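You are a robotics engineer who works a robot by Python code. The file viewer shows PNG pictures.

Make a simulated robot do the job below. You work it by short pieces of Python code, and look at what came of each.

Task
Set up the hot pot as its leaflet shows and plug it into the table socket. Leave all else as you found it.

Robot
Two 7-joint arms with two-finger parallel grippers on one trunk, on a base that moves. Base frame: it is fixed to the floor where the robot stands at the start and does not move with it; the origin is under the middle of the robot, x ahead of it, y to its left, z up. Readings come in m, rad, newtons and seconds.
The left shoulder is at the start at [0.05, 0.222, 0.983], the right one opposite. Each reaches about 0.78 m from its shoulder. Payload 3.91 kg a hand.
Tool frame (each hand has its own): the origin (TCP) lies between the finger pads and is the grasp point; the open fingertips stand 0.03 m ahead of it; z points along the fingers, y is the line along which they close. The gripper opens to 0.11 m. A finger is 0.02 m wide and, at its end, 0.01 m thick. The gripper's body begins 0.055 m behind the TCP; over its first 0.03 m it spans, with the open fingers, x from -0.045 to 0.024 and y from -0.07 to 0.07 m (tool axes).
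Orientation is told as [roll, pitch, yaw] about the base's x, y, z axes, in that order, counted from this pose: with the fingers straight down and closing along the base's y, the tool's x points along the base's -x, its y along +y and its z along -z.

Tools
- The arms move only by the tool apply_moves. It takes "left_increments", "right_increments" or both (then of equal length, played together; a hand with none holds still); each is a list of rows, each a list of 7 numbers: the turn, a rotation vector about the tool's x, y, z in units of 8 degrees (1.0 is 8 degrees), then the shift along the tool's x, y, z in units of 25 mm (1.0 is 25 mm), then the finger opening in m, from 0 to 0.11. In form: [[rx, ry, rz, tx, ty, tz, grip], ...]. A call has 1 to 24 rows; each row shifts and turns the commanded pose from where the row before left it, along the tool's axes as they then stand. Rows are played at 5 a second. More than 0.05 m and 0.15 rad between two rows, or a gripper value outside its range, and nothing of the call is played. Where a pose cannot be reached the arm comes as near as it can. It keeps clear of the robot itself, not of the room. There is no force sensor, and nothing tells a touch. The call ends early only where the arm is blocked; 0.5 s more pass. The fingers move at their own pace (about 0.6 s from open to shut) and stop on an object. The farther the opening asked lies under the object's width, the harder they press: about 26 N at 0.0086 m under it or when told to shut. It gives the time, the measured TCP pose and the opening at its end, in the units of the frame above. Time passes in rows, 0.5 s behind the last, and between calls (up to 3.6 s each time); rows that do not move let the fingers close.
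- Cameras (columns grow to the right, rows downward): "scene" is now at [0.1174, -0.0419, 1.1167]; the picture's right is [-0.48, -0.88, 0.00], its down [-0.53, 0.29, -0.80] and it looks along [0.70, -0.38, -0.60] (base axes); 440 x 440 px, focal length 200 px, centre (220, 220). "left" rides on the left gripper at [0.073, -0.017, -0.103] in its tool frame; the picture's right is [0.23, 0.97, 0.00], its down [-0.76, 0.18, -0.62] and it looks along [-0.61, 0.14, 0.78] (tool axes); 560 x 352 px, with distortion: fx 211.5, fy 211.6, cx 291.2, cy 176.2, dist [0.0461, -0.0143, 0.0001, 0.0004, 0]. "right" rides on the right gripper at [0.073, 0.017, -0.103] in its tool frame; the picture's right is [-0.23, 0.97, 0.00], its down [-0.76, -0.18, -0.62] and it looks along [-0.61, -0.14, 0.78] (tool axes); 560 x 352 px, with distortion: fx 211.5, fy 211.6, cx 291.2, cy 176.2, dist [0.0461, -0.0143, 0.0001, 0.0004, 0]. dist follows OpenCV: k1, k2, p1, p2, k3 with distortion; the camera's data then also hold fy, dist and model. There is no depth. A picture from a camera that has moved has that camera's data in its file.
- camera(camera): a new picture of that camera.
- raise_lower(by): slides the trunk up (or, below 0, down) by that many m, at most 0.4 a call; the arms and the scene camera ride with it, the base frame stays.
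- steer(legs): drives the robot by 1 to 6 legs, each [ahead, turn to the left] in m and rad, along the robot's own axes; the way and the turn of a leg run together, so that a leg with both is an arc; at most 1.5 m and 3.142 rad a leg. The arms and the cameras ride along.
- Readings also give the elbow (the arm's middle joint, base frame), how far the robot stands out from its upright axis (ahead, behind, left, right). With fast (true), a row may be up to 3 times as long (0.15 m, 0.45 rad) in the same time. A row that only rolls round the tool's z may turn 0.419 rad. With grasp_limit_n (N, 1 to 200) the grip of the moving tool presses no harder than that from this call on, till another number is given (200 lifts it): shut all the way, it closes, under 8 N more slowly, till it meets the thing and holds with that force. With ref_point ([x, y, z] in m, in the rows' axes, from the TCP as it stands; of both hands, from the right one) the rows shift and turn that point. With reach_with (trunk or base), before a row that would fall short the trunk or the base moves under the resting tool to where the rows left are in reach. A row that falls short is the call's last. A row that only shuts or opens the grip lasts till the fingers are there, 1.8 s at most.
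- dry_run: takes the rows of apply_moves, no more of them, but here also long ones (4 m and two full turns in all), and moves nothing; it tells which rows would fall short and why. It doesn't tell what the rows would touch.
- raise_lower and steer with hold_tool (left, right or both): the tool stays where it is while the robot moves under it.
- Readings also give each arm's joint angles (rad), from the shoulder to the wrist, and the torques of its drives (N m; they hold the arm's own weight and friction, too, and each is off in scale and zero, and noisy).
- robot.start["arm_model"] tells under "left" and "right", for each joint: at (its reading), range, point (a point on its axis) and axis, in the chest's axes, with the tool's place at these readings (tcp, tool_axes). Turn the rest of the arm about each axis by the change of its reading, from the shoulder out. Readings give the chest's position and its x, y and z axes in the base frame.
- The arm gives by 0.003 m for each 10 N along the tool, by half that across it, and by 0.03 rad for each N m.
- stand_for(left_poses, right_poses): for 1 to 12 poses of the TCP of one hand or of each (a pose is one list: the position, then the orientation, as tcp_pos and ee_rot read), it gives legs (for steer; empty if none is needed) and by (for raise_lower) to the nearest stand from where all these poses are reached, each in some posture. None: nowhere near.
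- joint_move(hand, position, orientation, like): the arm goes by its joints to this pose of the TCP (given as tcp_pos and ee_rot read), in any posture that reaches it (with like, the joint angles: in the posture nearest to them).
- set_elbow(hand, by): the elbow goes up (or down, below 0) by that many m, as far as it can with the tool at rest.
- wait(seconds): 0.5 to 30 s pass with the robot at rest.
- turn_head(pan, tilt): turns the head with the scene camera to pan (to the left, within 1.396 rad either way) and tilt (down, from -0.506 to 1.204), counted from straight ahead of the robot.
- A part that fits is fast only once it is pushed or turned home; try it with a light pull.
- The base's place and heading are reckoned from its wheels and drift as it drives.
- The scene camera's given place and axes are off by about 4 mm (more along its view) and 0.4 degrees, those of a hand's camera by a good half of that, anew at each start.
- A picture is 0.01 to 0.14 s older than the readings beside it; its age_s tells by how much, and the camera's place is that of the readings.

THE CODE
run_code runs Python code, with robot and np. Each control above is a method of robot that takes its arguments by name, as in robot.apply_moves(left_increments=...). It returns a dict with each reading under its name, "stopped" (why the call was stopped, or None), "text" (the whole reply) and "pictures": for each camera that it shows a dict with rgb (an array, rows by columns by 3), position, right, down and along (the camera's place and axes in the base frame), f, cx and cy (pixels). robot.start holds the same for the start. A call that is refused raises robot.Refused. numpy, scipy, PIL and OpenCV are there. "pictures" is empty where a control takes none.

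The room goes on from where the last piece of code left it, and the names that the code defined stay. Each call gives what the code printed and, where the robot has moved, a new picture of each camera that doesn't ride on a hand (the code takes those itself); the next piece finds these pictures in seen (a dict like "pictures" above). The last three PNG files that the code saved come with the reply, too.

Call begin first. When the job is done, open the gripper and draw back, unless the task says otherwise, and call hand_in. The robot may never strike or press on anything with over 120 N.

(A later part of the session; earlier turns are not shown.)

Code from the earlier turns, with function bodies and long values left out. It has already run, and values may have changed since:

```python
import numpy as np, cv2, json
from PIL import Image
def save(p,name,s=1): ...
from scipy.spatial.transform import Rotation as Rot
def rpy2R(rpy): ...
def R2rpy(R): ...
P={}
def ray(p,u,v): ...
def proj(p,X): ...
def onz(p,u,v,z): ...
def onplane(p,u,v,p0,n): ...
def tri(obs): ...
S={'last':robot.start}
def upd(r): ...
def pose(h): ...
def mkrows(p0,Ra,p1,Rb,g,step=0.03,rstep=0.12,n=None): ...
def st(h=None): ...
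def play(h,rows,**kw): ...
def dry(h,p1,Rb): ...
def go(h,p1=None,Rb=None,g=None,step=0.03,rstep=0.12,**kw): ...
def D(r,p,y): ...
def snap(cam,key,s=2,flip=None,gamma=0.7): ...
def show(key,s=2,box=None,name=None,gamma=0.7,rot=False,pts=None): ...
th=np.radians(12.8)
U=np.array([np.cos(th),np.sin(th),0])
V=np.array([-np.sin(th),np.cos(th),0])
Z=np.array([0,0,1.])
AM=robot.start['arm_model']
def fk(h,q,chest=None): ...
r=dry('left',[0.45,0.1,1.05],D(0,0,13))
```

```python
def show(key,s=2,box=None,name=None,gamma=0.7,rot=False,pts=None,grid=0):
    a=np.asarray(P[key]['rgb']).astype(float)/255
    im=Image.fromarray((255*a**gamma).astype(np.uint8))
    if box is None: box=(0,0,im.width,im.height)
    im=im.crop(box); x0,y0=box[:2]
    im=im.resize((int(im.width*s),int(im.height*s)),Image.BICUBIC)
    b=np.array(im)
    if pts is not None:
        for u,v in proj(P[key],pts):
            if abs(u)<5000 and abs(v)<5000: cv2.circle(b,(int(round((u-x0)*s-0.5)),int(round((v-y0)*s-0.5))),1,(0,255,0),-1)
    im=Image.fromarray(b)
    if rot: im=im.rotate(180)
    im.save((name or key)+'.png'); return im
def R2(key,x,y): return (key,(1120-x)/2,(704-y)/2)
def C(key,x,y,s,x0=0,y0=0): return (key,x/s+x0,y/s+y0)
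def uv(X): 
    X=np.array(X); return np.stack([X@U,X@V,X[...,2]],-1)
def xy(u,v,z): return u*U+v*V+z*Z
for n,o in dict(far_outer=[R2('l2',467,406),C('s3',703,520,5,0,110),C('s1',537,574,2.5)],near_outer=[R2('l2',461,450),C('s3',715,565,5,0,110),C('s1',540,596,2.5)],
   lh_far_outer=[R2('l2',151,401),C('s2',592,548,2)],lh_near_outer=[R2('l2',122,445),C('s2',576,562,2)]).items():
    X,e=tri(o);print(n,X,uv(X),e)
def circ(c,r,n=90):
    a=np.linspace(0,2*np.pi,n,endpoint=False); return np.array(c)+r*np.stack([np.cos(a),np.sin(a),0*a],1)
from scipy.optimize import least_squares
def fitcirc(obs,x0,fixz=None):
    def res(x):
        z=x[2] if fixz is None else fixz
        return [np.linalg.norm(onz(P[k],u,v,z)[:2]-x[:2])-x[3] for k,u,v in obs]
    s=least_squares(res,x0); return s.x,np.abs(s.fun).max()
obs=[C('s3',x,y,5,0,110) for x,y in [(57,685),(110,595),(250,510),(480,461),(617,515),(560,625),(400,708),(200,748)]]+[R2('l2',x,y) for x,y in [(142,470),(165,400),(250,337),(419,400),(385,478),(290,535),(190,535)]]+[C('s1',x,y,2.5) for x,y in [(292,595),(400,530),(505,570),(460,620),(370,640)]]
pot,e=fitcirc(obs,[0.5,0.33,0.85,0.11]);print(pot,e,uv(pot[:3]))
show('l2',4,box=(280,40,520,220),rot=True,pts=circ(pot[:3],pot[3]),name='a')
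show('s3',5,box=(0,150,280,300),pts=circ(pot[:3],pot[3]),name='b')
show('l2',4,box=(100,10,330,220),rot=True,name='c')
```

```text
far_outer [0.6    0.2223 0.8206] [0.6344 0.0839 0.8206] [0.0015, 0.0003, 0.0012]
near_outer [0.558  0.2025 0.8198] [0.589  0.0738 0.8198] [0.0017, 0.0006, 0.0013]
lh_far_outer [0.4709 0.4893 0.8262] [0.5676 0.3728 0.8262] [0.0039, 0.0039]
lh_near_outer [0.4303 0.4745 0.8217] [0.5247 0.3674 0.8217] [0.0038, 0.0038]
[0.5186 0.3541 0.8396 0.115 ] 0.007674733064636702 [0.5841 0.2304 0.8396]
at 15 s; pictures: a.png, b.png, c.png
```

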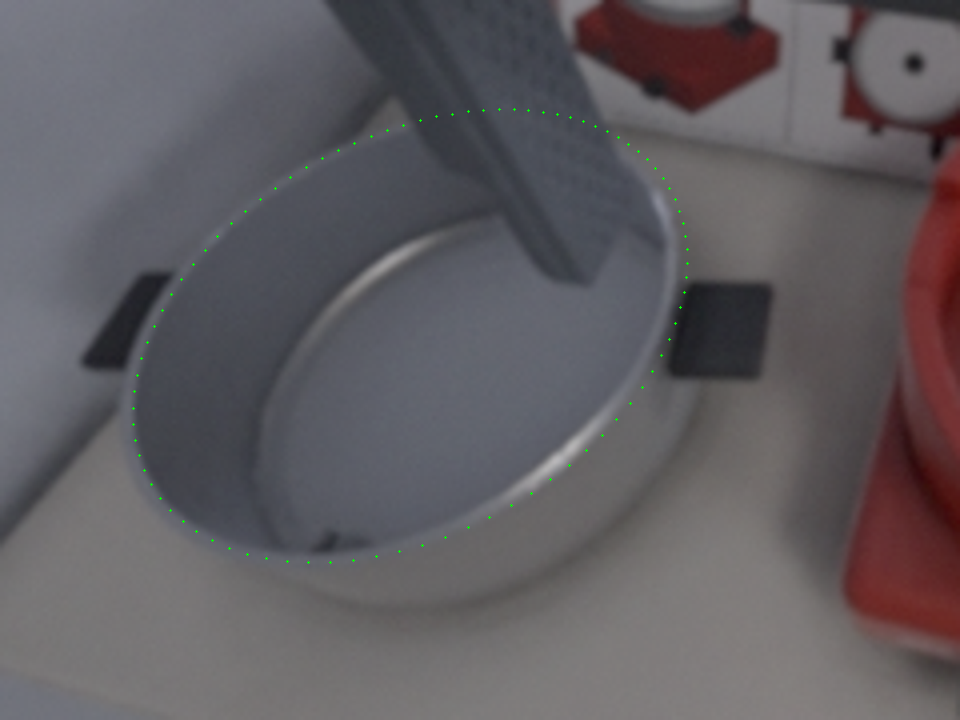

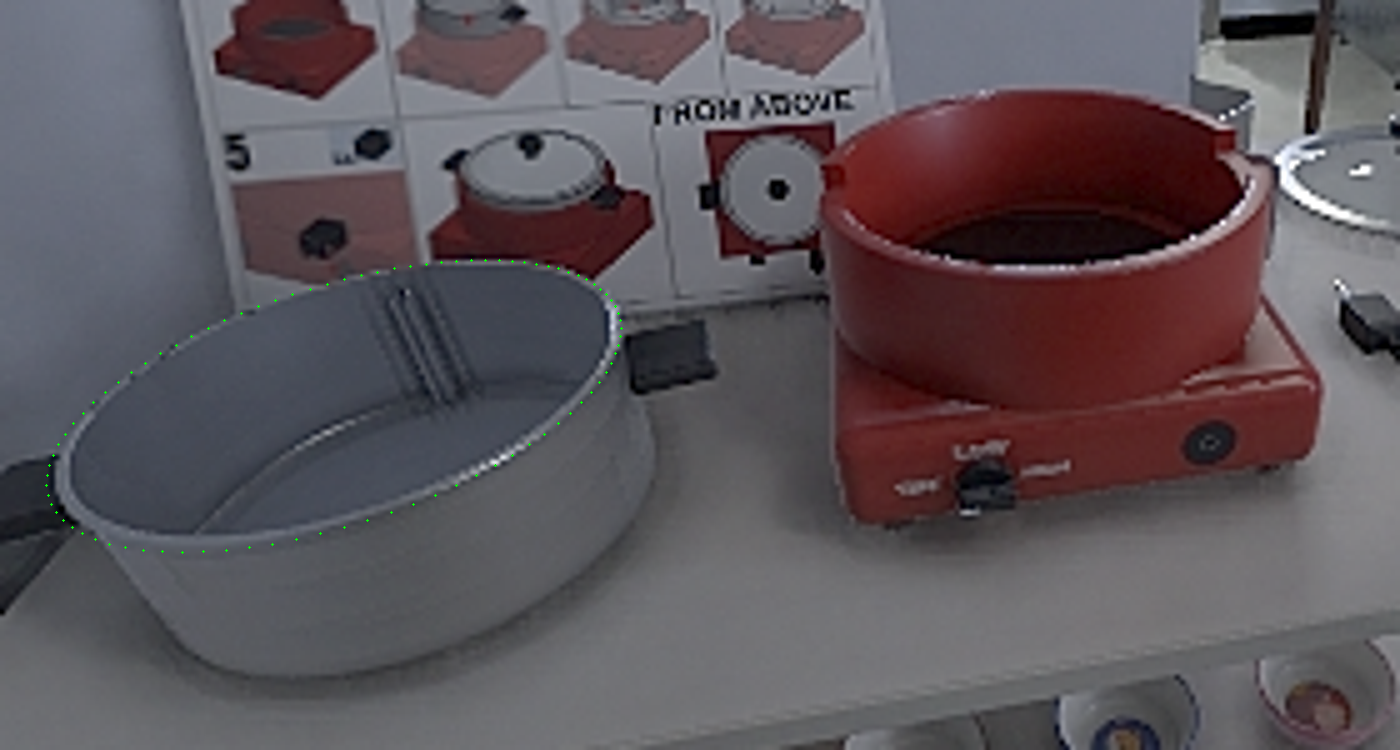

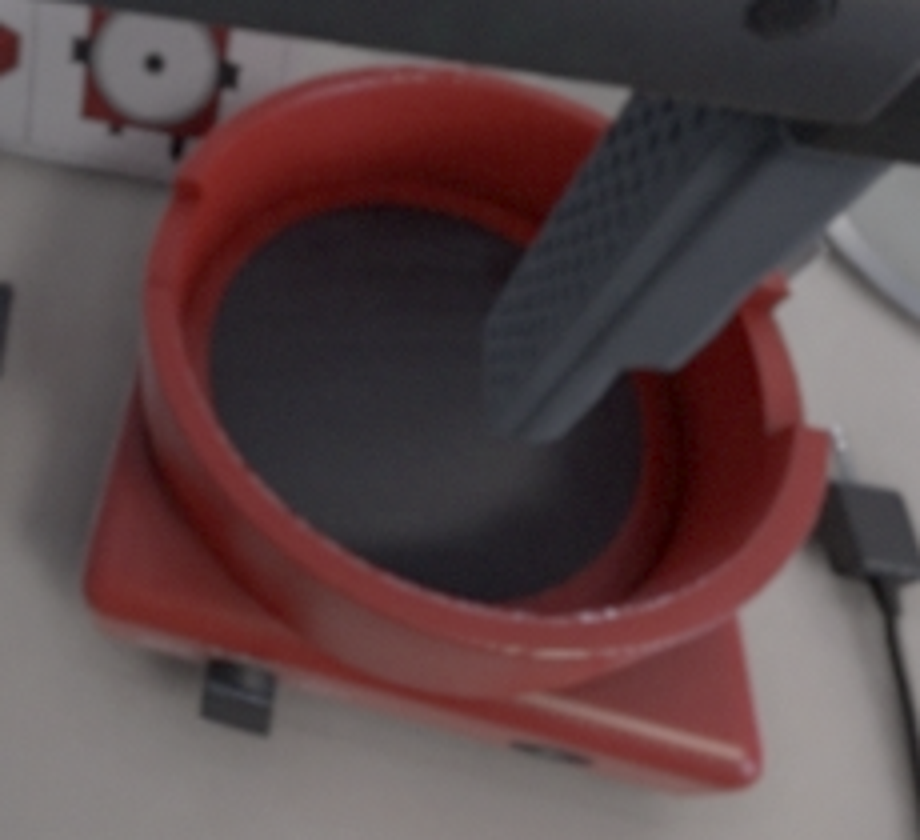

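```python
def RC(key,x,y,s,box): return (key,box[2]-x/s,box[3]-y/s)
bx=(100,10,330,220)
obs=[C('s3',x,y,5,0,150) for x,y in [(900,110),(1030,90),(1150,100),(860,240),(950,270),(1050,276),(1170,255),(1255,210)]]+[RC('l2',x,y,4,bx) for x,y in [(250,110),(410,65),(550,95),(145,340),(190,450),(300,560),(450,635),(600,655),(760,595),(820,490)]]
ring,e=fitcirc(obs,[0.62,0.05,0.9,0.125]);print(ring,e,uv(ring[:3]))
obs=[RC('l2',x,y,4,bx) for x,y in [(185,330),(225,440),(300,515),(450,592),(600,615),(740,560),(790,460)]]
rin,e=fitcirc(obs,[0.62,0.05,0.9,0.115],fixz=ring[2]);print(rin,e,uv(rin[:3]))
for n,o in dict(Rnear_out=RC('l2',828,433,4,bx),Rnear_in=RC('l2',795,425,4,bx),Rfar_out=RC('l2',790,290,4,bx),Lfar_out=RC('l2',176,180,4,bx),Lfar_in=RC('l2',203,184,4,bx),Lnear_out=RC('l2',146,285,4,bx),Lnear_in=RC('l2',180,288,4,bx)).items():
    X=onz(P[o[0]],o[1],o[2],ring[2]);print(n,uv(X))
for n,o in dict(FL=[RC('l2',88,600,4,bx),C('s3',842,432,5,0,150)],FR=[RC('l2',758,775,4,bx),C('s3',1320,378,5,0,150)]).items():
    X,e=tri(o);print(n,uv(X),e)
def ik(h,p,R,q0,chest=None,elb=None,iters=80,w=0.0):
    q=np.array(q0,float);lo,hi=np.array(AM[h]['range']).T
    for it in range(iters):
        t,Rt,pts,ax=fk(h,q,chest)
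        e=np.r_[p-t,0.3*Rot.from_matrix(R@Rt.T).as_rotvec()]
        if np.linalg.norm(e)<1e-4: break
        J=np.vstack([np.cross(ax,t-pts).T,0.3*ax.T])
        dq=J.T@np.linalg.solve(J@J.T+1e-4*np.eye(6),e)
        dq*=min(1,0.4/np.abs(dq).max())
        q=np.clip(q+dq,lo+0.01,hi-0.01)
    t,Rt,pts,ax=fk(h,q,chest)
    err=np.linalg.norm(np.r_[p-t,0.3*Rot.from_matrix(R@Rt.T).as_rotvec()])
    return q,err,pts[3],min((q-lo).min(),(hi-q).min())
for h in ['left']:
    pts=np.array(AM[h]['point']);print(np.linalg.norm(pts[3]-pts[1]),np.linalg.norm(pts[5]-pts[3]),np.linalg.norm(pts[5]-AM[h]['tcp']))
show('l2',4,box=bx,rot=True,pts=np.r_[circ(ring[:3],ring[3]),circ([rin[0],rin[1],ring[2]],rin[3])],name='a')
```

```text
[0.6395 0.0324 0.896  0.1228] 0.0038129258443805464 [ 0.6307 -0.1101  0.896 ]
[0.6414 0.0299 0.8841 0.1137] 0.0017739384214159604 [ 0.6321 -0.1129  0.8841]
Rnear_out [ 0.603  -0.2323  0.896 ]
Rnear_in [ 0.6034 -0.2221  0.896 ]
Rfar_out [ 0.6614 -0.2326  0.896 ]
Lfar_out [0.6593 0.0103 0.896 ]
Lfar_in [ 0.6599 -0.0015  0.896 ]
Lnear_out [0.6053 0.0107 0.896 ]
Lnear_in [ 0.607  -0.0027  0.896 ]
FL [0.5049 0.0088 0.8289] [0.0007, 0.0007]
FR [ 0.509  -0.232   0.8182] [0.0003, 0.0003]
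0.29828466269655907 0.2886628829621155 0.19
at 15 s; pictures: a.png
```

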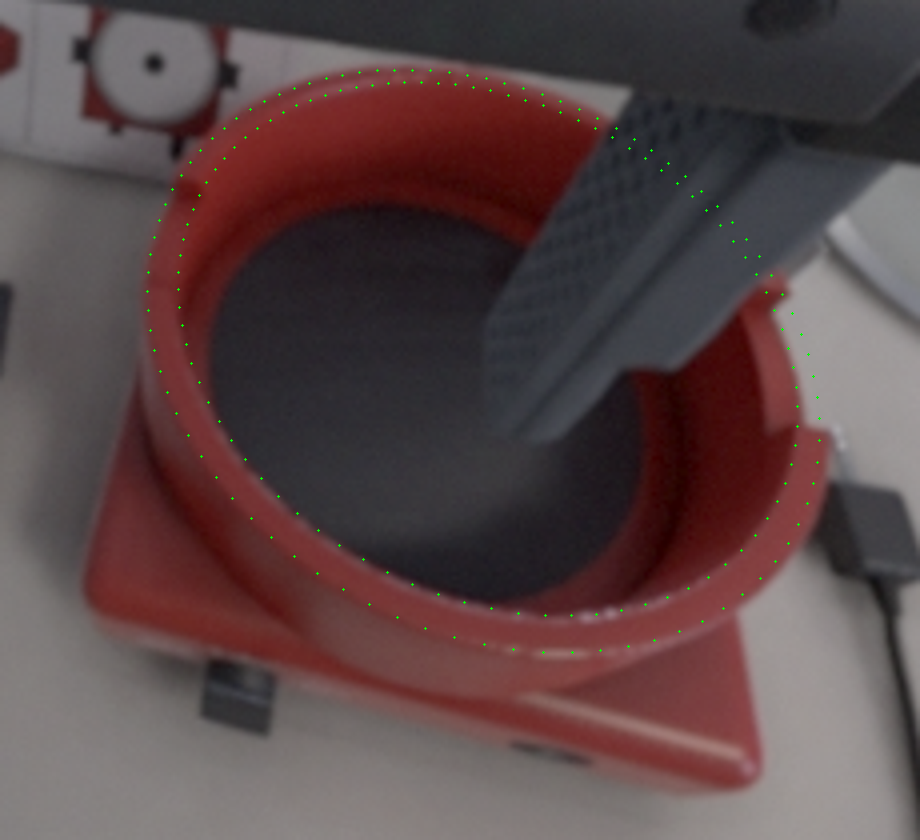

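```python
def Rz(a): return Rot.from_euler('z',a).as_matrix()
def toolR(z,x):
    z=np.array(z,float);z/=np.linalg.norm(z);x=np.array(x,float);x=x-z*(x@z);x/=np.linalg.norm(x);return np.stack([x,np.cross(z,x),z],1)
def hposes(c,ang,zg,tl=22,tr=0,rg=0.139,camL=-1,camR=1):
    # ang: base yaw of the pot's front-back axis ; tilt>0: wrist leans toward pot centre ; cam=+1 outward
    a=np.radians(ang);l=np.array([-np.sin(a),np.cos(a),0]);out={}
    for h,o,t,cam in (('left',l,tl,camL),('right',-l,tr,camR)):
        z=-Z*np.cos(np.radians(t))+o*np.sin(np.radians(t))
        tip=np.array([c[0],c[1],zg])+o*rg
        out[h]=(tip-z*0.02,toolR(z,cam*o))
    return out
rng=np.random.default_rng(0)
def sols(h,p,R,chest,n=12):
    lo,hi=np.array(AM[h]['range']).T;out=[]
    for i in range(n):
        q,e,el,m=ik(h,p,R,rng.uniform(lo,hi),chest,iters=50)
        if e<1e-3: out.append((q,el,m))
    return out
pc=xy(0.580,0.226,0);rc=xy(0.632,-0.112,0)
way=[(pc,25.5,0.815),(pc,25.5,0.975),(rc,12.8,0.975),(rc,12.8,0.885)]
import time;t0=time.time()
for bu,bv,hd in [(0.07,0.0,0),(0.07,0.0,12.8),(0.07,0,25),(0.07,-0.06,25),(0.07,0.04,12.8)]:
    Rb=Rz(np.radians(hd));c=xy(bu,bv,1.05);ds=[]
    for w in way:
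        hp=hposes(*w);row=[]
        for h,sy in (('left',0.2222),('right',-0.2222)):
            sh=c+Rb@np.array([0.05,sy,0]);wr=hp[h][0]-0.19*hp[h][1][:,2];row.append(round(float(np.linalg.norm(wr-sh)),3))
        ds.append(row)
    print(bu,bv,hd,ds)
print(S['last']['stands out'])
```

```text
0.07 0.0 0 [[0.409, 0.628], [0.424, 0.642], [0.544, 0.579], [0.531, 0.565]]
0.07 0.0 12.8 [[0.453, 0.582], [0.467, 0.597], [0.593, 0.53], [0.581, 0.515]]
0.07 0 25 [[0.5, 0.535], [0.512, 0.552], [0.637, 0.487], [0.627, 0.47]]
0.07 -0.06 25 [[0.51, 0.571], [0.522, 0.586], [0.613, 0.486], [0.602, 0.469]]
0.07 0.04 12.8 [[0.449, 0.562], [0.463, 0.577], [0.612, 0.534], [0.601, 0.519]]
[0.642, 0.293, 0.33, 0.425]
at 15 s; pictures: none, as the robot has not moved
```

```python
upd(robot.turn_head(pan=0.0,tilt=1.2)); snap('scene','s4',2.5)
print(P['s4']['position'],P['s4']['along'])
print(tri([C('s1',325,893,2.5),C('s3',66,367,1)]))
print(tri([C('s0',632,675,2.5),C('s3',344,313,1)]))
```

```text
[0.0964 0.     1.0769] [ 0.3629  0.     -0.9318]
(array([0.2653, 0.2608, 0.7252]), [0.0028, 0.0028])
(array([ 0.406 , -0.3063,  0.6515]), [0.0023, 0.0023])
at 16 s; pictures: scene, s4.png
```

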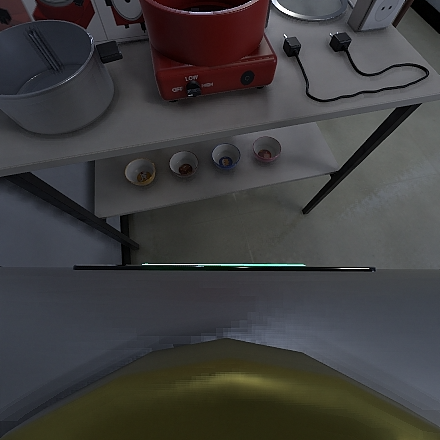

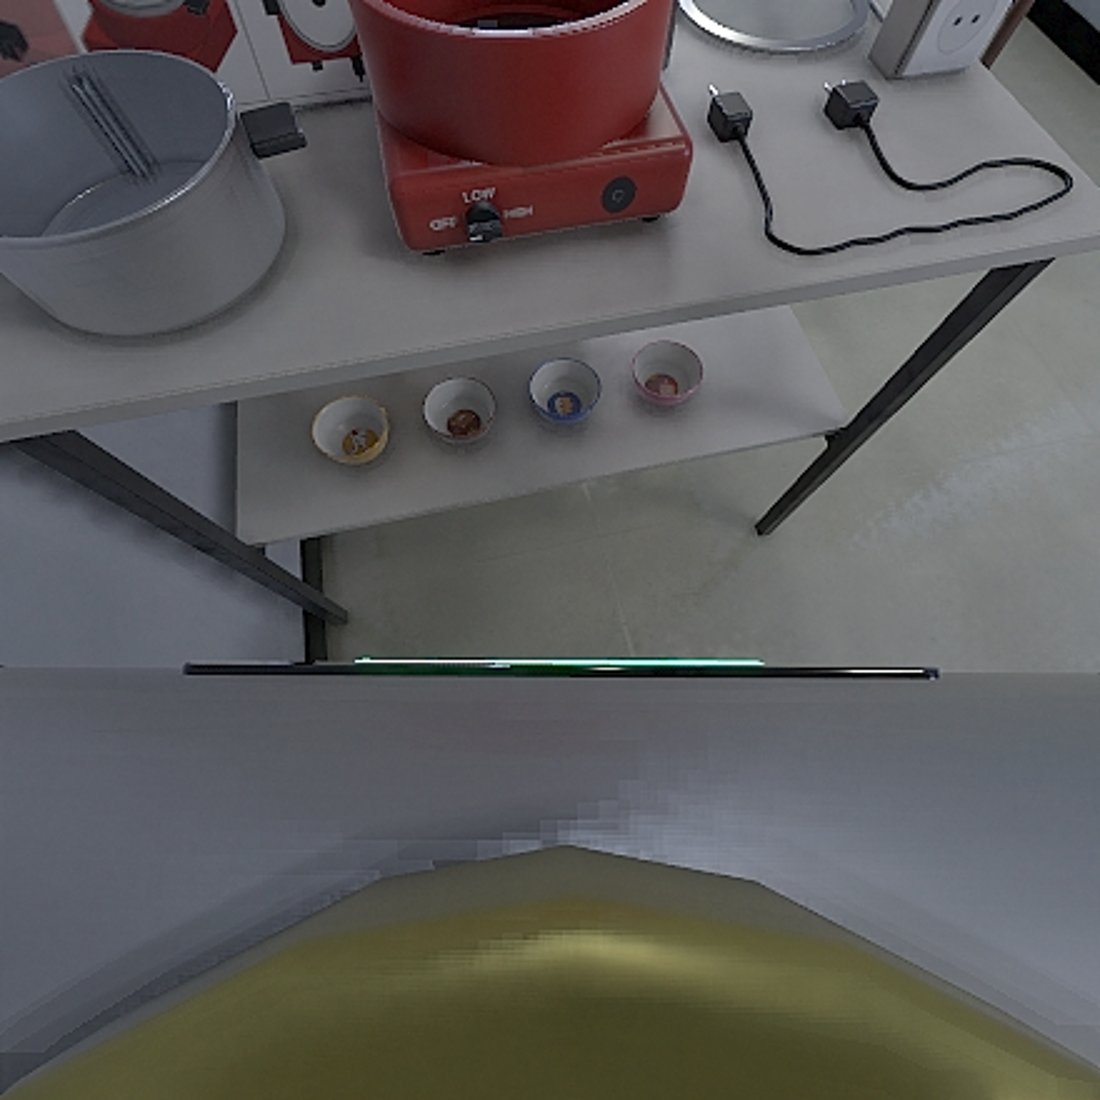

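```python
print('shelf',tri([C('s4',245,546,2.5),C('s1',325,893,2.5)]),tri([C('s4',835,432,2.5),C('s0',632,675,2.5)]))
for k in [('s4',345,620),('s4',762,534)]: print(uv(onz(P[k[0]],k[1]/2.5,k[2]/2.5,0)))
for q,el,m in sols('right',np.array([0.45,-0.40,1.0]),D(0,0,130),None,25): print(q,el,round(m,2))
```

```text
shelf (array([0.3801, 0.4635, 0.3698]), [0.0022, 0.0022]) (array([ 0.509 , -0.4031,  0.4789]), [0.0005, 0.0005])
[0.4419 0.3608 0.    ]
[ 0.4322 -0.6076  0.    ]
[ 2.5681 -0.0411  2.4295  1.3421 -2.7435 -1.3819 -2.9605] [ 0.2244 -0.2232  1.226 ] 0.04
[ 2.5456 -0.0657  2.3851  1.3417 -2.6955 -1.3963 -2.992 ] [ 0.2293 -0.2166  1.2223] 0.01
[-0.729   2.166   0.9959  1.3422 -1.1772  1.8201  1.1556] [ 0.1786 -0.4596  1.1114] 0.19
[ 1.8418 -0.2513  1.2564  1.3421  1.3825  1.9939 -0.3006] [ 0.3307 -0.1668  1.0683] 0.01
[-0.6904  2.1815  0.9295  1.3418  1.9959 -1.795  -1.9973] [ 0.1763 -0.4572  1.1179] 0.21
[-0.385   2.5556  0.1382  1.3424 -0.5984  1.4518  0.8592] [ 0.1621 -0.3849  1.2077] 0.01
[-0.4761  2.3403  0.4919  1.3424 -0.8946  1.6109  1.0307] [ 0.1638 -0.4298  1.1658] 0.23
[ 2.0091 -0.2817  1.5136  1.3421  1.1905  1.8313 -0.2503] [ 0.3135 -0.1588  1.1086] 0.12
[ 2.6271  0.8453 -2.5556  1.3424 -0.9572  1.6529  1.0623] [ 0.1659 -0.4378  1.1548] 0.01
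[ 1.8385 -0.2503  1.2511  1.3421  1.3865  1.9971 -0.3013] [ 0.3311 -0.1671  1.0675] 0.01
[ 2.1285 -0.2779  1.6952  1.3422  1.0556  1.7245 -0.1979] [ 0.2989 -0.1598  1.1361] 0.12
[ 1.8387 -0.2501  1.2513  1.3418 -1.7551 -1.9971  2.8406] [ 0.331  -0.1671  1.0675] 0.01
at 16 s; pictures: none, as the robot has not moved
```

```python
upd(robot.raise_lower(by=0.10)); upd(robot.turn_head(pan=0.0,tilt=0.65))
go('right',[0.42,-0.48,1.10],D(0,0,10)); st('right')
try:
    r=upd(robot.joint_move(hand='right',position=[0.42,-0.48,1.08],orientation=[0,0,np.radians(135)],like=[2.2,0.0,1.8,1.3,1.0,1.7,-0.2])); st()
except robot.Refused as e: print(e)
snap('right','r2'); show('r2',2,rot=True)
```

```text
go right pos [ 0.4189 -0.4789  1.0988] err mm [-1.1  1.1 -1.2] roterr deg [ 0.4 -0.4 -0.3] w 0.1099
right pos [ 0.4189 -0.4789  1.0988] rpy [ 0.3 -0.5  9.7] w 0.1099 q [-0.641, 2.023, 0.932, 1.278, 1.866, -1.885, -0.087] tq [8.98, 7.85, 4.87, -0.8, -0.04, 0.04, -0.09] elb [0.1465, -0.4814, 1.1933]
t 21.6 stopped None chest [0.0004, 0.0002, 1.0838] base [0.0012, -0.0023, -0.003]
it found no way there; nothing moved
at 22 s; pictures: scene, r2.png
```

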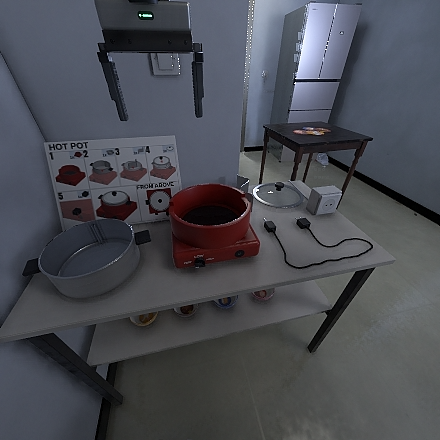

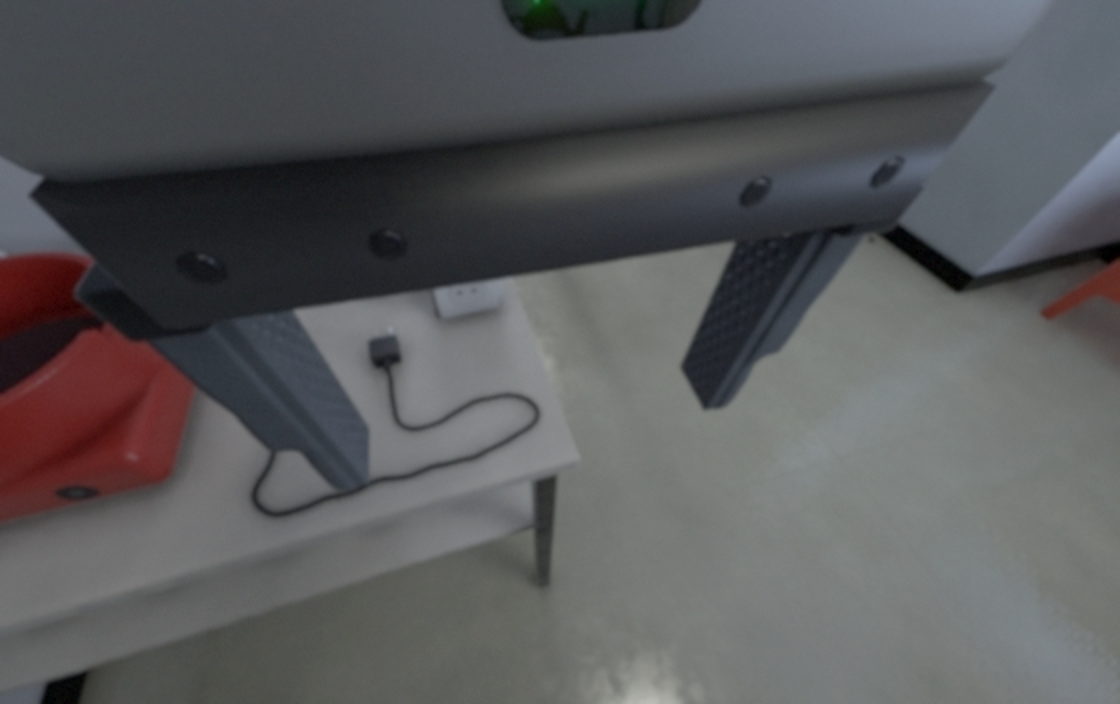

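```python
P['s5']=seen['scene']
go('right',[0.42,-0.40,1.06],D(0,0,135)); st('right')
snap('right','r3'); show('r3',2,rot=True)
```

```text
go right pos [ 0.4201 -0.4007  1.0598] err mm [ 0.1 -0.7 -0.2] roterr deg [-0.3  0.2  0.5] w 0.1099
right pos [ 0.4201 -0.4007  1.0598] rpy [  0.3   0.1 135.5] w 0.1099 q [-0.714, 2.016, 0.983, 1.567, 1.906, -1.782, -1.997] tq [9.82, 6.28, 6.05, -1.06, -0.02, -0.04, -0.01] elb [0.1521, -0.4871, 1.1823]
t 25.8 stopped None chest [0.0004, 0.0002, 1.0835] base [0.0012, -0.0023, -0.003]
at 26 s; pictures: scene, r3.png
```

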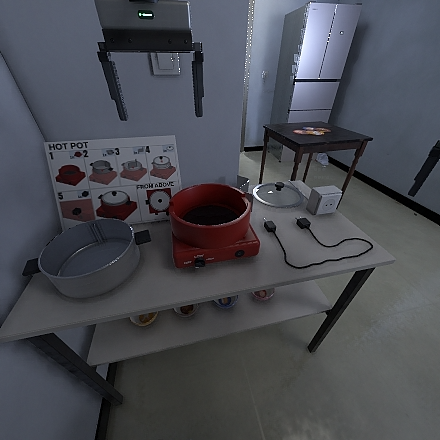

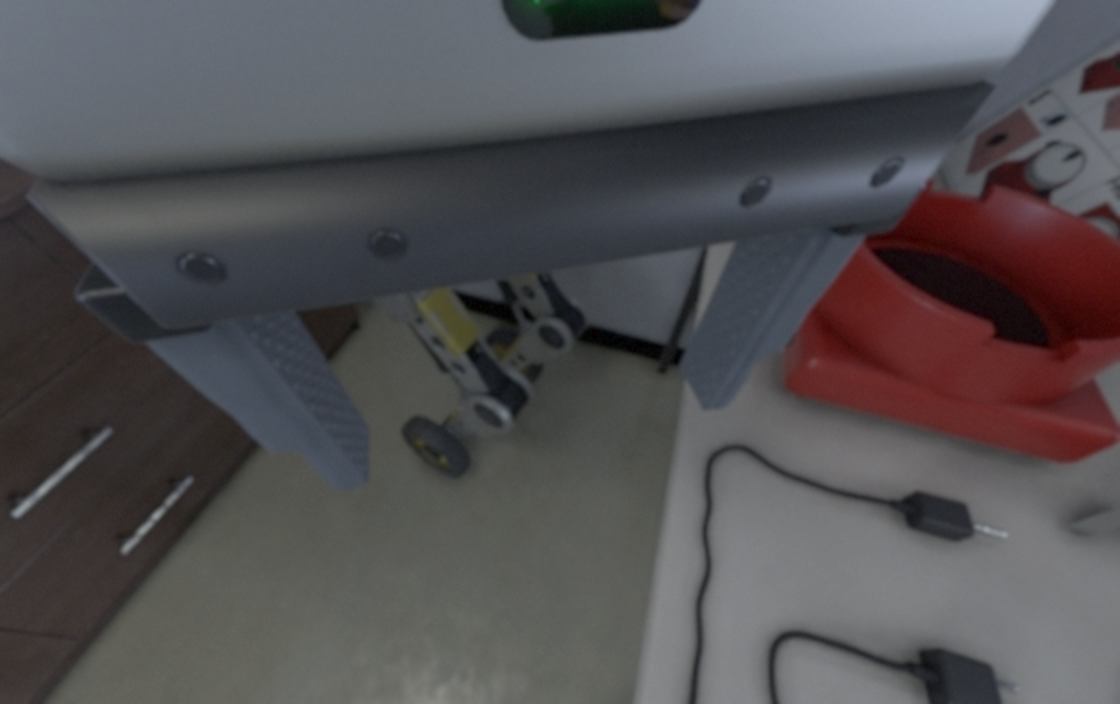

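```python
k,u,v=R2('r3',437,446);print('wheel',onz(P[k],u,v,0.1))
k,u,v=R2('r3',490,412);print('knee',[onplane(P[k],u,v,[0,y,0],np.array([0,1.,0])) for y in (-0.17,-0.2,-0.23)])
for x,y in [(352,330),(55,695)]:
    k,u,v=R2('r3',x,y);print('cab',uv(onz(P[k],u,v,0)))
def nullsweep(h,p,R,q0,chest,ds=0.12,n=25):
    q,e,el,m=ik(h,p,R,q0,chest)
    if e>1e-3: return []
    out=[(q,el,m)]
    for sg in (1,-1):
        qq=q.copy();prev=None
        for i in range(n):
            t,Rt,pts,ax=fk(h,qq,chest);J=np.vstack([np.cross(ax,t-pts).T,0.3*ax.T]);nv=np.linalg.svd(J)[2][-1]
            if prev is None: nv=nv*np.sign(nv[2])*sg
            elif nv@prev<0: nv=-nv
            prev=nv
            q2,e,el,m=ik(h,p,R,qq+ds*nv,chest,iters=6)
            if e>1e-3 or m<0.015: break
            qq=q2;out.append((qq,el,m))
    return out
seeds={'left':[2.2,0.1,-1.9,1.2,2.2,-1.7,0.9],'right':[2.2,0.1,1.9,1.2,-2.2,-1.7,-0.9]}
t0=time.time()
for bu,bv,hd,cz in [(0.12,0.0,12.8,1.08),(0.12,0.0,20,1.08),(0.12,-0.04,20,1.08),(0.12,0.0,20,1.16)]:
    ch=(xy(bu,bv,cz),Rz(np.radians(hd)));print(bu,bv,hd,cz)
    for w in way:
        hp=hposes(*w)
        for h in ('left','right'):
            best=None
            for q7 in (-2,0,2):
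                s=list(seeds[h]);s[6]=q7
                for q,el,m in nullsweep(h,*hp[h],s,ch):
                    if el@V<0.30 and (best is None or m>best[2]): best=(q,el,m)
                if best: break
            print('  ',h,None if best is None else (best[0].round(2),uv(best[1]).round(2),round(best[2],2)))
print(time.time()-t0)
```

```text
wheel [-0.0521 -0.1766  0.1   ]
knee [array([ 0.1638, -0.17  ,  0.4672]), array([ 0.1942, -0.2   ,  0.5383]), array([ 0.2246, -0.23  ,  0.6094])]
cab [-0.6397  0.1831  0.    ]
cab [-0.6137 -0.8883  0.    ]
0.12 0.0 12.8 1.08
   left None
   right None
   left None
   right None
   left (array([ 2.01, -0.15, -2.09,  0.9 ,  2.03, -1.74,  2.45]), array([0.44, 0.16, 1.2 ]), np.float64(0.25))
   right (array([ 2.32, -0.39,  2.48,  1.39, -2.39, -1.26, -2.11]), array([ 0.39, -0.12,  1.26]), np.float64(0.01))
   left (array([ 1.76, -0.1 , -1.94,  0.97,  1.75, -1.69,  2.57]), array([0.46, 0.18, 1.13]), np.float64(0.31))
   right (array([ 2.17, -0.39,  2.53,  1.46, -2.3 , -1.06, -2.16]), array([ 0.41, -0.12,  1.22]), np.float64(0.01))
0.12 0.0 20 1.08
   left None
   right None
   left None
   right None
   left (array([ 1.81, -0.34, -1.69,  0.61,  1.59, -1.92,  2.33]), array([0.42, 0.14, 1.14]), np.float64(0.06))
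   right (array([ 2.4 , -0.28,  2.48,  1.54, -2.46, -1.18, -2.13]), array([ 0.39, -0.12,  1.28]), np.float64(0.09))
   left (array([ 1.56, -0.3 , -1.55,  0.7 ,  1.3 , -1.87,  2.4 ]), array([0.43, 0.16, 1.08]), np.float64(0.1))
   right (array([ 2.2 , -0.32,  2.45,  1.6 , -2.26, -1.02, -2.26]), array([ 0.43, -0.1 ,  1.24]), np.float64(0.08))
0.12 -0.04 20 1.08
   left None
   right None
   left None
   right None
   left (array([ 1.92, -0.19, -1.91,  0.83,  1.83, -1.8 ,  2.36]), array([0.42, 0.15, 1.17]), np.float64(0.2))
   right (array([ 2.42, -0.35,  2.54,  1.55, -2.45, -1.18, -2.05]), array([ 0.38, -0.14,  1.28]), np.float64(0.02))
   left (array([ 1.71, -0.16, -1.84,  0.9 ,  1.62, -1.73,  2.46]), array([0.44, 0.16, 1.11]), np.float64(0.24))
   right (array([ 2.22, -0.39,  2.51,  1.61, -2.26, -1.01, -2.16]), array([ 0.42, -0.12,  1.24]), np.float64(0.01))
0.12 0.0 20 1.16
   left None
   right None
   left None
   right None
   left (array([ 1.58, -0.3 , -1.54,  0.7 ,  1.3 , -1.88,  2.4 ]), array([0.43, 0.16, 1.16]), np.float64(0.1))
   right (array([ 2.22, -0.32,  2.45,  1.6 , -2.28, -1.04, -2.24]), array([ 0.42, -0.1 ,  1.32]), np.float64(0.08))
   left None
   right (array([ 1.99, -0.32,  2.44,  1.58, -2.08, -0.91, -2.34]), array([ 0.45, -0.1 ,  1.26]), np.float64(0.08))
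7.7503392696380615
at 26 s; pictures: none, as the robot has not moved
```

```python
def best(h,p,R,ch,flip,emax=0.30):
    b=None
    for q7 in (-2,0,2):
        s=[2.1,0.2,-1.9,1.2,2.0,-1.7,q7] if not flip else [2.1,0.2,-1.9,1.2,-1.1,1.7,q7]
        for q,el,m in nullsweep(h,p,R,s,ch):
            if el@V<emax and (b is None or m>b[2]): b=(q,el,m)
        if b: break
    return b
for bu,bv,hd,cz in [(0.12,0.0,16,1.08),(0.12,-0.04,20,1.08)]:
    ch=(xy(bu,bv,cz),Rz(np.radians(hd)));print(bu,bv,hd,cz)
    for h,flip,kw in (('left',1,dict(camL=-1)),('left',0,dict(camL=1,tl=35)),('right',0,dict(camR=1)),('right',1,dict(camR=1)),('right',0,dict(camR=-1))):
        print(' ',h,flip,kw)
        for w in way:
            b=best(h,*hposes(*w,**kw)[h],ch,flip)
            print('     ',None if b is None else (b[0].round(2),uv(b[1]).round(2),round(float(b[2]),2)))
```

```text
0.12 0.0 16 1.08
  left 1 {'camL': -1}
      None
      None
      (array([ 1.92, -0.21, -1.92,  0.79, -1.29,  1.82, -0.72]), array([0.43, 0.16, 1.17]), 0.18)
      (array([ 1.7 , -0.18, -1.84,  0.86, -1.51,  1.75, -0.63]), array([0.45, 0.17, 1.11]), 0.22)
  left 0 {'camL': 1, 'tl': 35}
      None
      None
      None
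      (array([ 1.57, -0.36, -1.72,  0.59,  1.29, -1.96, -0.74]), array([0.44, 0.12, 1.08]), 0.04)
  right 0 {'camR': 1}
      (array([ 1.46, -0.07, -1.6 ,  1.02,  1.49, -1.5 , -0.65]), array([ 0.47, -0.16,  1.05]), 0.33)
      (array([ 1.82, -0.09, -1.6 ,  0.95,  1.8 , -1.67, -0.69]), array([ 0.47, -0.16,  1.15]), 0.31)
      (array([ 2.12,  0.79, -2.06,  1.46,  1.95, -1.53, -0.94]), array([ 0.39, -0.41,  1.19]), 0.47)
      (array([ 1.86,  0.84, -1.95,  1.53,  1.77, -1.42, -0.88]), array([ 0.4 , -0.42,  1.13]), 0.58)
  right 1 {'camR': 1}
      (array([ 1.44, -0.07, -1.56,  1.02, -1.69,  1.52,  2.49]), array([ 0.47, -0.16,  1.04]), 0.33)
      (array([ 1.8 , -0.09, -1.56,  0.95, -1.38,  1.69,  2.46]), array([ 0.47, -0.16,  1.15]), 0.31)
      (array([ 2.1 ,  0.79, -2.03,  1.46, -1.21,  1.55,  2.21]), array([ 0.39, -0.41,  1.18]), 0.46)
      (array([ 1.89,  0.83, -2.  ,  1.53, -1.35,  1.4 ,  2.25]), array([ 0.4 , -0.42,  1.14]), 0.57)
  right 0 {'camR': -1}
      (array([ 1.47, -0.07, -1.6 ,  1.02,  1.49, -1.5 ,  2.49]), array([ 0.47, -0.16,  1.05]), 0.33)
      (array([ 1.82, -0.09, -1.61,  0.95,  1.81, -1.67,  2.46]), array([ 0.46, -0.16,  1.15]), 0.31)
      (array([ 2.13,  0.78, -2.08,  1.46,  1.96, -1.53,  2.2 ]), array([ 0.39, -0.41,  1.19]), 0.48)
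      (array([ 1.87,  0.84, -1.96,  1.53,  1.78, -1.42,  2.26]), array([ 0.4 , -0.42,  1.13]), 0.59)
0.12 -0.04 20 1.08
  left 1 {'camL': -1}
      None
      None
      (array([ 1.92, -0.19, -1.91,  0.83, -1.31,  1.8 , -0.78]), array([0.42, 0.15, 1.17]), 0.2)
      (array([ 1.7 , -0.16, -1.83,  0.9 , -1.53,  1.73, -0.69]), array([0.44, 0.16, 1.11]), 0.25)
  left 0 {'camL': 1, 'tl': 35}
      None
      None
      (array([ 1.86, -0.35, -1.96,  0.64,  1.68, -1.95, -0.85]), array([0.42, 0.1 , 1.15]), 0.05)
      (array([ 1.61, -0.32, -1.79,  0.68,  1.37, -1.91, -0.76]), array([0.43, 0.11, 1.09]), 0.08)
  right 0 {'camR': 1}
      (array([ 1.46, -0.11, -1.59,  0.94,  1.49, -1.5 , -0.62]), array([ 0.48, -0.17,  1.05]), 0.29)
      (array([ 1.81, -0.13, -1.6 ,  0.87,  1.8 , -1.68, -0.66]), array([ 0.47, -0.16,  1.15]), 0.27)
      (array([ 2.15,  0.81, -2.08,  1.55,  1.96, -1.52, -0.82]), array([ 0.41, -0.43,  1.19]), 0.48)
      (array([ 1.89,  0.87, -1.97,  1.61,  1.77, -1.41, -0.76]), array([ 0.42, -0.44,  1.14]), 0.59)
  right 1 {'camR': 1}
      (array([ 1.44, -0.11, -1.56,  0.94, -1.69,  1.52,  2.52]), array([ 0.48, -0.17,  1.04]), 0.3)
      (array([ 1.79, -0.13, -1.56,  0.87, -1.39,  1.7 ,  2.49]), array([ 0.47, -0.16,  1.14]), 0.27)
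      (array([ 2.14,  0.82, -2.05,  1.55, -1.19,  1.53,  2.32]), array([ 0.41, -0.43,  1.19]), 0.47)
      (array([ 1.87,  0.88, -1.94,  1.61, -1.39,  1.42,  2.38]), array([ 0.42, -0.44,  1.13]), 0.58)
  right 0 {'camR': -1}
      (array([ 1.46, -0.11, -1.59,  0.94,  1.49, -1.5 ,  2.52]), array([ 0.48, -0.17,  1.05]), 0.3)
      (array([ 1.81, -0.13, -1.6 ,  0.87,  1.8 , -1.68,  2.48]), array([ 0.47, -0.16,  1.15]), 0.27)
      (array([ 2.17,  0.81, -2.1 ,  1.55,  1.97, -1.51,  2.31]), array([ 0.41, -0.43,  1.19]), 0.46)
      (array([ 1.9 ,  0.87, -1.99,  1.61,  1.78, -1.4 ,  2.38]), array([ 0.42, -0.44,  1.14]), 0.58)
at 26 s; pictures: none, as the robot has not moved
```

```python
def elbrange(h,p,R,ch,flip):
    for q7 in (-2,0,2):
        s=[2.1,0.2,-1.9,1.2,2.0,-1.7,q7] if not flip else [2.1,0.2,-1.9,1.2,-1.1,1.7,q7]
        o=nullsweep(h,p,R,s,ch)
        if o:
            b=max(o,key=lambda a:a[2]);e=[a[1]@V for a in o]
            return 'elbV %.2f..%.2f best m %.2f at V %.2f q %s'%(min(e),max(e),b[2],b[1]@V,b[0].round(2))
    return None
for bu,bv,hd,cz,ws in [(0.10,-0.06,35,1.08,(0,1)),(0.10,-0.06,42,1.08,(0,1)),(0.12,-0.10,35,1.08,(0,1)),(0.12,-0.10,42,1.08,(0,1)),(0.12,-0.06,42,1.08,(0,1)),(0.12,-0.10,20,1.08,(2,3)),(0.12,-0.10,12,1.08,(2,3))]:
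    ch=(xy(bu,bv,cz),Rz(np.radians(hd)));print(bu,bv,hd,cz)
    for h,flip,kw in (('left',1,dict(camL=-1,tl=22)),('right',0,dict(camR=1))):
        for i in ws: print('   ',h,i,elbrange(h,*hposes(*way[i],**kw)[h],ch,flip))
```

```text
0.1 -0.06 35 1.08
    left 0 elbV 0.31..0.36 best m 0.54 at V 0.35 q [ 1.64  0.34 -1.98  1.08 -1.65  1.47 -0.98]
    left 1 elbV 0.29..0.35 best m 0.40 at V 0.33 q [ 2.02  0.29 -2.14  1.05 -1.34  1.61 -1.12]
    right 0 elbV -0.18..-0.13 best m 0.62 at V -0.18 q [ 1.58  0.22 -1.78  1.16  1.66 -1.38 -0.47]
    right 1 elbV -0.18..-0.13 best m 0.52 at V -0.17 q [ 2.04  0.15 -2.05  1.11  2.17 -1.46 -0.6 ]
0.1 -0.06 42 1.08
    left 0 elbV 0.28..0.32 best m 0.51 at V 0.32 q [ 1.59  0.11 -1.95  0.84 -1.65  1.47 -1.1 ]
    left 1 elbV 0.27..0.32 best m 0.39 at V 0.29 q [ 1.97  0.06 -2.18  0.81 -1.25  1.59 -1.25]
    right 0 elbV -0.19..-0.13 best m 0.67 at V -0.18 q [ 1.66  0.41 -1.9   1.34  1.72 -1.3  -0.38]
    right 1 elbV -0.19..-0.15 best m 0.54 at V -0.18 q [ 2.06  0.36 -2.02  1.29  2.08 -1.47 -0.49]
0.12 -0.1 35 1.08
    left 0 elbV 0.29..0.34 best m 0.56 at V 0.33 q [ 1.65  0.45 -1.99  1.14 -1.68  1.44 -1.03]
    left 1 elbV 0.28..0.34 best m 0.41 at V 0.31 q [ 2.04  0.4  -2.15  1.12 -1.37  1.59 -1.17]
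    right 0 elbV -0.19..-0.13 best m 0.51 at V -0.19 q [ 1.48  0.11 -1.62  1.07  1.52 -1.48 -0.44]
    right 1 elbV -0.18..-0.14 best m 0.46 at V -0.18 q [ 1.95  0.06 -1.88  1.01  2.04 -1.54 -0.52]
0.12 -0.1 42 1.08
    left 0 elbV 0.27..0.31 best m 0.56 at V 0.30 q [ 1.6   0.23 -1.95  0.92 -1.67  1.45 -1.14]
    left 1 elbV 0.26..0.31 best m 0.41 at V 0.29 q [ 1.96  0.19 -2.11  0.89 -1.35  1.6  -1.27]
    right 0 elbV -0.19..-0.14 best m 0.68 at V -0.18 q [ 1.65  0.28 -1.89  1.26  1.73 -1.31 -0.34]
    right 1 elbV -0.19..-0.16 best m 0.54 at V -0.19 q [ 2.04  0.24 -2.    1.21  2.1  -1.47 -0.44]
0.12 -0.06 42 1.08
    left 0 elbV 0.29..0.34 best m 0.54 at V 0.34 q [ 1.62  0.2  -1.96  1.01 -1.66  1.47 -1.02]
    left 1 elbV 0.28..0.34 best m 0.40 at V 0.32 q [ 1.99  0.16 -2.1   0.99 -1.32  1.61 -1.16]
    right 0 elbV -0.19..-0.13 best m 0.67 at V -0.19 q [ 1.63  0.43 -1.84  1.43  1.66 -1.34 -0.31]
    right 1 elbV -0.19..-0.15 best m 0.54 at V -0.19 q [ 2.08  0.37 -2.02  1.38  2.09 -1.44 -0.42]
0.12 -0.1 20 1.08
    left 2 elbV 0.09..0.16 best m 0.35 at V 0.13 q [ 2.06 -0.05 -2.15  1.03 -1.11  1.64 -0.82]
    left 3 elbV 0.10..0.16 best m 0.39 at V 0.15 q [ 1.81  0.01 -2.    1.09 -1.4   1.62 -0.7 ]
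    right 2 elbV -0.47..-0.42 best m 0.52 at V -0.46 q [ 2.12  0.67 -2.05  1.52  2.   -1.49 -0.71]
    right 3 elbV -0.47..-0.42 best m 0.61 at V -0.47 q [ 1.87  0.72 -1.95  1.59  1.8  -1.39 -0.64]
0.12 -0.1 12 1.08
    left 2 elbV 0.10..0.18 best m 0.37 at V 0.15 q [ 2.13  0.16 -2.2   1.25 -1.12  1.62 -0.71]
    left 3 elbV 0.11..0.18 best m 0.45 at V 0.16 q [ 1.9   0.2  -2.11  1.3  -1.33  1.55 -0.59]
    right 2 elbV -0.45..-0.39 best m 0.52 at V -0.44 q [ 2.05  0.45 -1.99  1.35  2.03 -1.49 -0.8 ]
    right 3 elbV -0.46..-0.39 best m 0.61 at V -0.45 q [ 1.81  0.5  -1.9   1.42  1.82 -1.4  -0.72]
at 26 s; pictures: none, as the robot has not moved
```

```python
go('right',[0.42,-0.42,1.10],D(0,0,80))
q,e,el,m=ik('right',np.array([0.42,-0.42,1.10]),D(0,0,80),[2.3,1.0,-2.1,1.4,1.9,-1.8,-1.1]);print(q,e,el,m)
q0=np.array(S['last']['right_joint angles'])
for a in np.linspace(0,1,6): 
    t,R,pts,ax=fk('right',q0+(q-q0)*a);print(t,pts[3])
try:
    r=upd(robot.joint_move(hand='right',position=[0.42,-0.42,1.10],orientation=[0,0,float(np.radians(80))],like=[float(x) for x in q])); st()
except robot.Refused as e: print(e)
```

```text
go right pos [ 0.4215 -0.4196  1.1001] err mm [1.5 0.4 0.1] roterr deg [ 0.1  0.  -0.2] w 0.1099
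[ 2.4335  1.1026 -2.0759  1.4368  1.8962 -1.8983 -1.1045] 8.424839838937501e-05 [ 0.1553 -0.4796  1.1913] 0.10882131293938002
[ 0.4211 -0.4194  1.1007] [ 0.1503 -0.4742  1.2075]
[ 0.3488 -0.5175  1.0921] [ 0.0688 -0.5032  1.1812]
[ 0.3279 -0.533   1.0321] [ 0.0492 -0.5181  1.1186]
[ 0.3668 -0.4845  0.9986] [ 0.0909 -0.5174  1.0822]
[ 0.4113 -0.4283  1.0259] [ 0.1461 -0.5032  1.1105]
[ 0.42   -0.4199  1.1   ] [ 0.1553 -0.4796  1.1913]
left pos [0.5009 0.0981 1.1809] rpy [-0.3  0.1 12.9] w 0.1098 q [2.283, 0.176, -1.913, 0.866, 2.236, -1.876, 0.897] tq [13.53, 3.11, 2.26, -2.29, 0.07, -0.01, -0.04] elb [0.2794, 0.256, 1.2672]
right pos [ 0.4197 -0.4192  1.0994] rpy [-0.1 -0.1 80.2] w 0.1099 q [2.365, 1.115, -1.974, 1.433, 1.864, -1.932, -1.098] tq [9.66, -5.83, 5.49, -0.81, 0.05, 0.13, -0.08] elb [0.1602, -0.4781, 1.1817]
t 34.2 stopped None chest [0.0003, 0.0002, 1.0833] base [0.0012, -0.0023, -0.003]
at 34 s; pictures: scene
```

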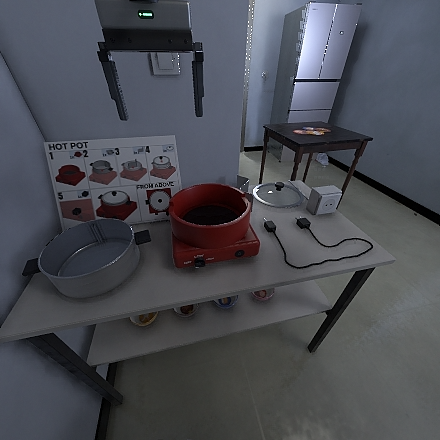

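```python
tg=xy(0.11,-0.10,0);b=S['last']['robot x, y, heading'];d=tg[:2]-b[:2];a=np.arctan2(d[1],d[0]);print(d,np.degrees(a))
r=upd(robot.steer(legs=[[0,float(a-b[2])],[float(np.linalg.norm(d)),0],[0,float(th-a)]])); st()
print(uv(np.r_[r['robot x, y, heading'][:2],0]),r['chest axes'])
snap('scene','s6',2.5); show('s6',2.5,pts=np.r_[circ(ring[:3],ring[3]),circ(pot[:3],pot[3])])
```

```text
[ 0.1282 -0.0708] -28.92145286311164
left pos [0.5878 0.1445 1.1812] rpy [-0.1 -0.1 26.9] w 0.1098 q [2.281, 0.175, -1.909, 0.864, 2.231, -1.88, 0.901] tq [13.41, 2.97, 2.12, -2.86, 0.03, -0.09, -0.01] elb [0.3355, 0.2438, 1.2695]
right pos [ 0.6328 -0.3788  1.1009] rpy [ 0.1 -0.1 94. ] w 0.1099 q [2.361, 1.115, -1.967, 1.433, 1.862, -1.934, -1.096] tq [9.62, -5.74, 5.47, -0.66, 0.03, 0.05, -0.06] elb [0.3968, -0.5001, 1.1835]
t 39.3 stopped None chest [0.1248, -0.0711, 1.0823] base [0.127, -0.0712, 0.238]
[ 0.1081 -0.0976  0.    ] [[0.9714, 0.2373, 0.0], [-0.2373, 0.9714, -0.0001], [0.0, 0.0001, 1.0]]
at 39 s; pictures: scene, s6.png
```

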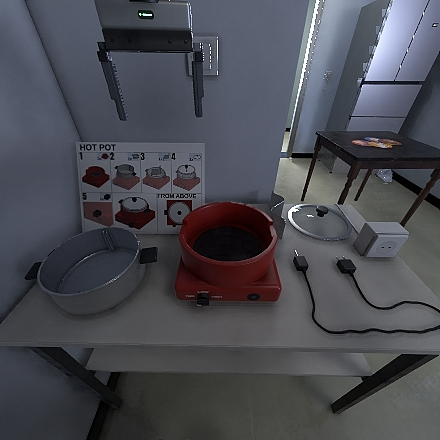

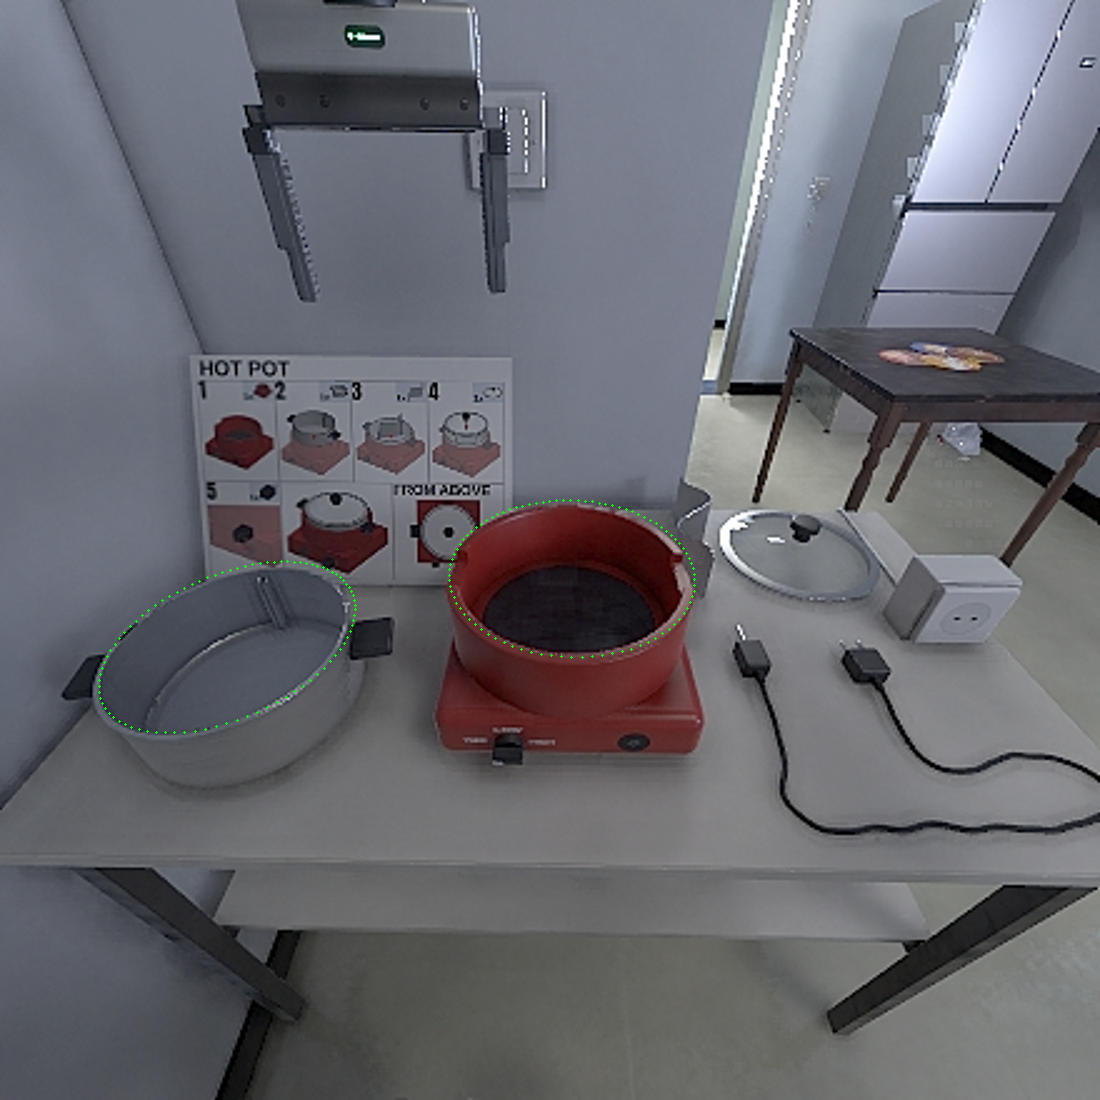

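```python
def elbmax(h,p,R):
    r=S['last'];c=np.array(r['chest position']);Rc=np.array(r['chest axes']).T
    sh=c+Rc@np.array([0.05,0.2222 if h=='left' else -0.2222,0]);w=p-0.19*R[:,2];d=np.linalg.norm(w-sh);n=(w-sh)/d
    a=(0.2983**2-0.2887**2+d*d)/(2*d);rr=np.sqrt(max(0,0.2983**2-a*a))
    return round(float((sh+a*n)@V+rr*np.sqrt(1-(n@V)**2)),3),round(float(d),3)
def safe(h,p1,Rb):
    p0,Ra=pose(h);rv=Rot.from_matrix(Ra.T@Rb).as_rotvec()
    e=[elbmax(h,p0+(np.array(p1)-p0)*a,Ra@Rot.from_rotvec(rv*a).as_matrix()) for a in np.linspace(0,1,6)]
    t=dry(h,p1,Rb)['text'];print(h,'elbmax,dist',e,t)
    return max(x[0] for x in e)<0.345 and t.startswith('every')
T=12.8
p1=xy(0.70,0.14,0.98);R1=D(0,-52,T+8)
if safe('left',p1,R1):
    go('left',p1,R1,step=0.02);st('left');snap('left','l3');show('l3',3,box=(120,0,520,260),rot=True)
p1=xy(0.72,-0.33,1.04);R1=D(0,-15,T+10)
if safe('right',p1,R1):
    go('right',p1,R1);st('right');snap('right','r4');show('r4',2,rot=True)
```

```text
left elbmax,dist [(0.169, 0.549), (0.219, 0.511), (0.259, 0.473), (0.292, 0.439), (0.318, 0.413), (0.337, 0.4)] every row is in reach
go left pos [0.6511 0.2918 0.9791] err mm [-0.5  0.2 -0.9] roterr deg [-0.3  0.2 -0.3] w 0.1098
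left pos [0.6511 0.2918 0.9791] rpy [ -0.3 -51.7  20.7] w 0.1098 q [2.053, 0.742, -2.169, 1.778, 0.913, -0.935, 1.475] tq [12.7, -0.17, 4.77, -1.68, -0.47, -0.06, -0.05] elb [0.2775, 0.3865, 1.1797]
t 42.3 stopped None chest [0.1248, -0.0713, 1.0821] base [0.127, -0.0712, 0.238]
right elbmax,dist [(-0.256, 0.469), (-0.241, 0.477), (-0.227, 0.486), (-0.215, 0.497), (-0.207, 0.512), (-0.204, 0.532)] every row is in reach
go right pos [ 0.7753 -0.16    1.0392] err mm [ 0.1  2.3 -0.8] roterr deg [ 0.2  0.  -0.1] w 0.1099
right pos [ 0.7753 -0.16    1.0392] rpy [  0.2 -15.1  22.6] w 0.1099 q [2.03, 0.513, -1.984, 1.012, 1.927, -1.388, 0.279] tq [16.73, -0.63, 4.53, -1.52, -0.12, 0.37, -0.02] elb [0.4947, -0.3399, 1.1958]
t 45.0 stopped None chest [0.1246, -0.072, 1.0832] base [0.127, -0.0712, 0.238]
at 45 s; pictures: scene, l3.png, r4.png
```

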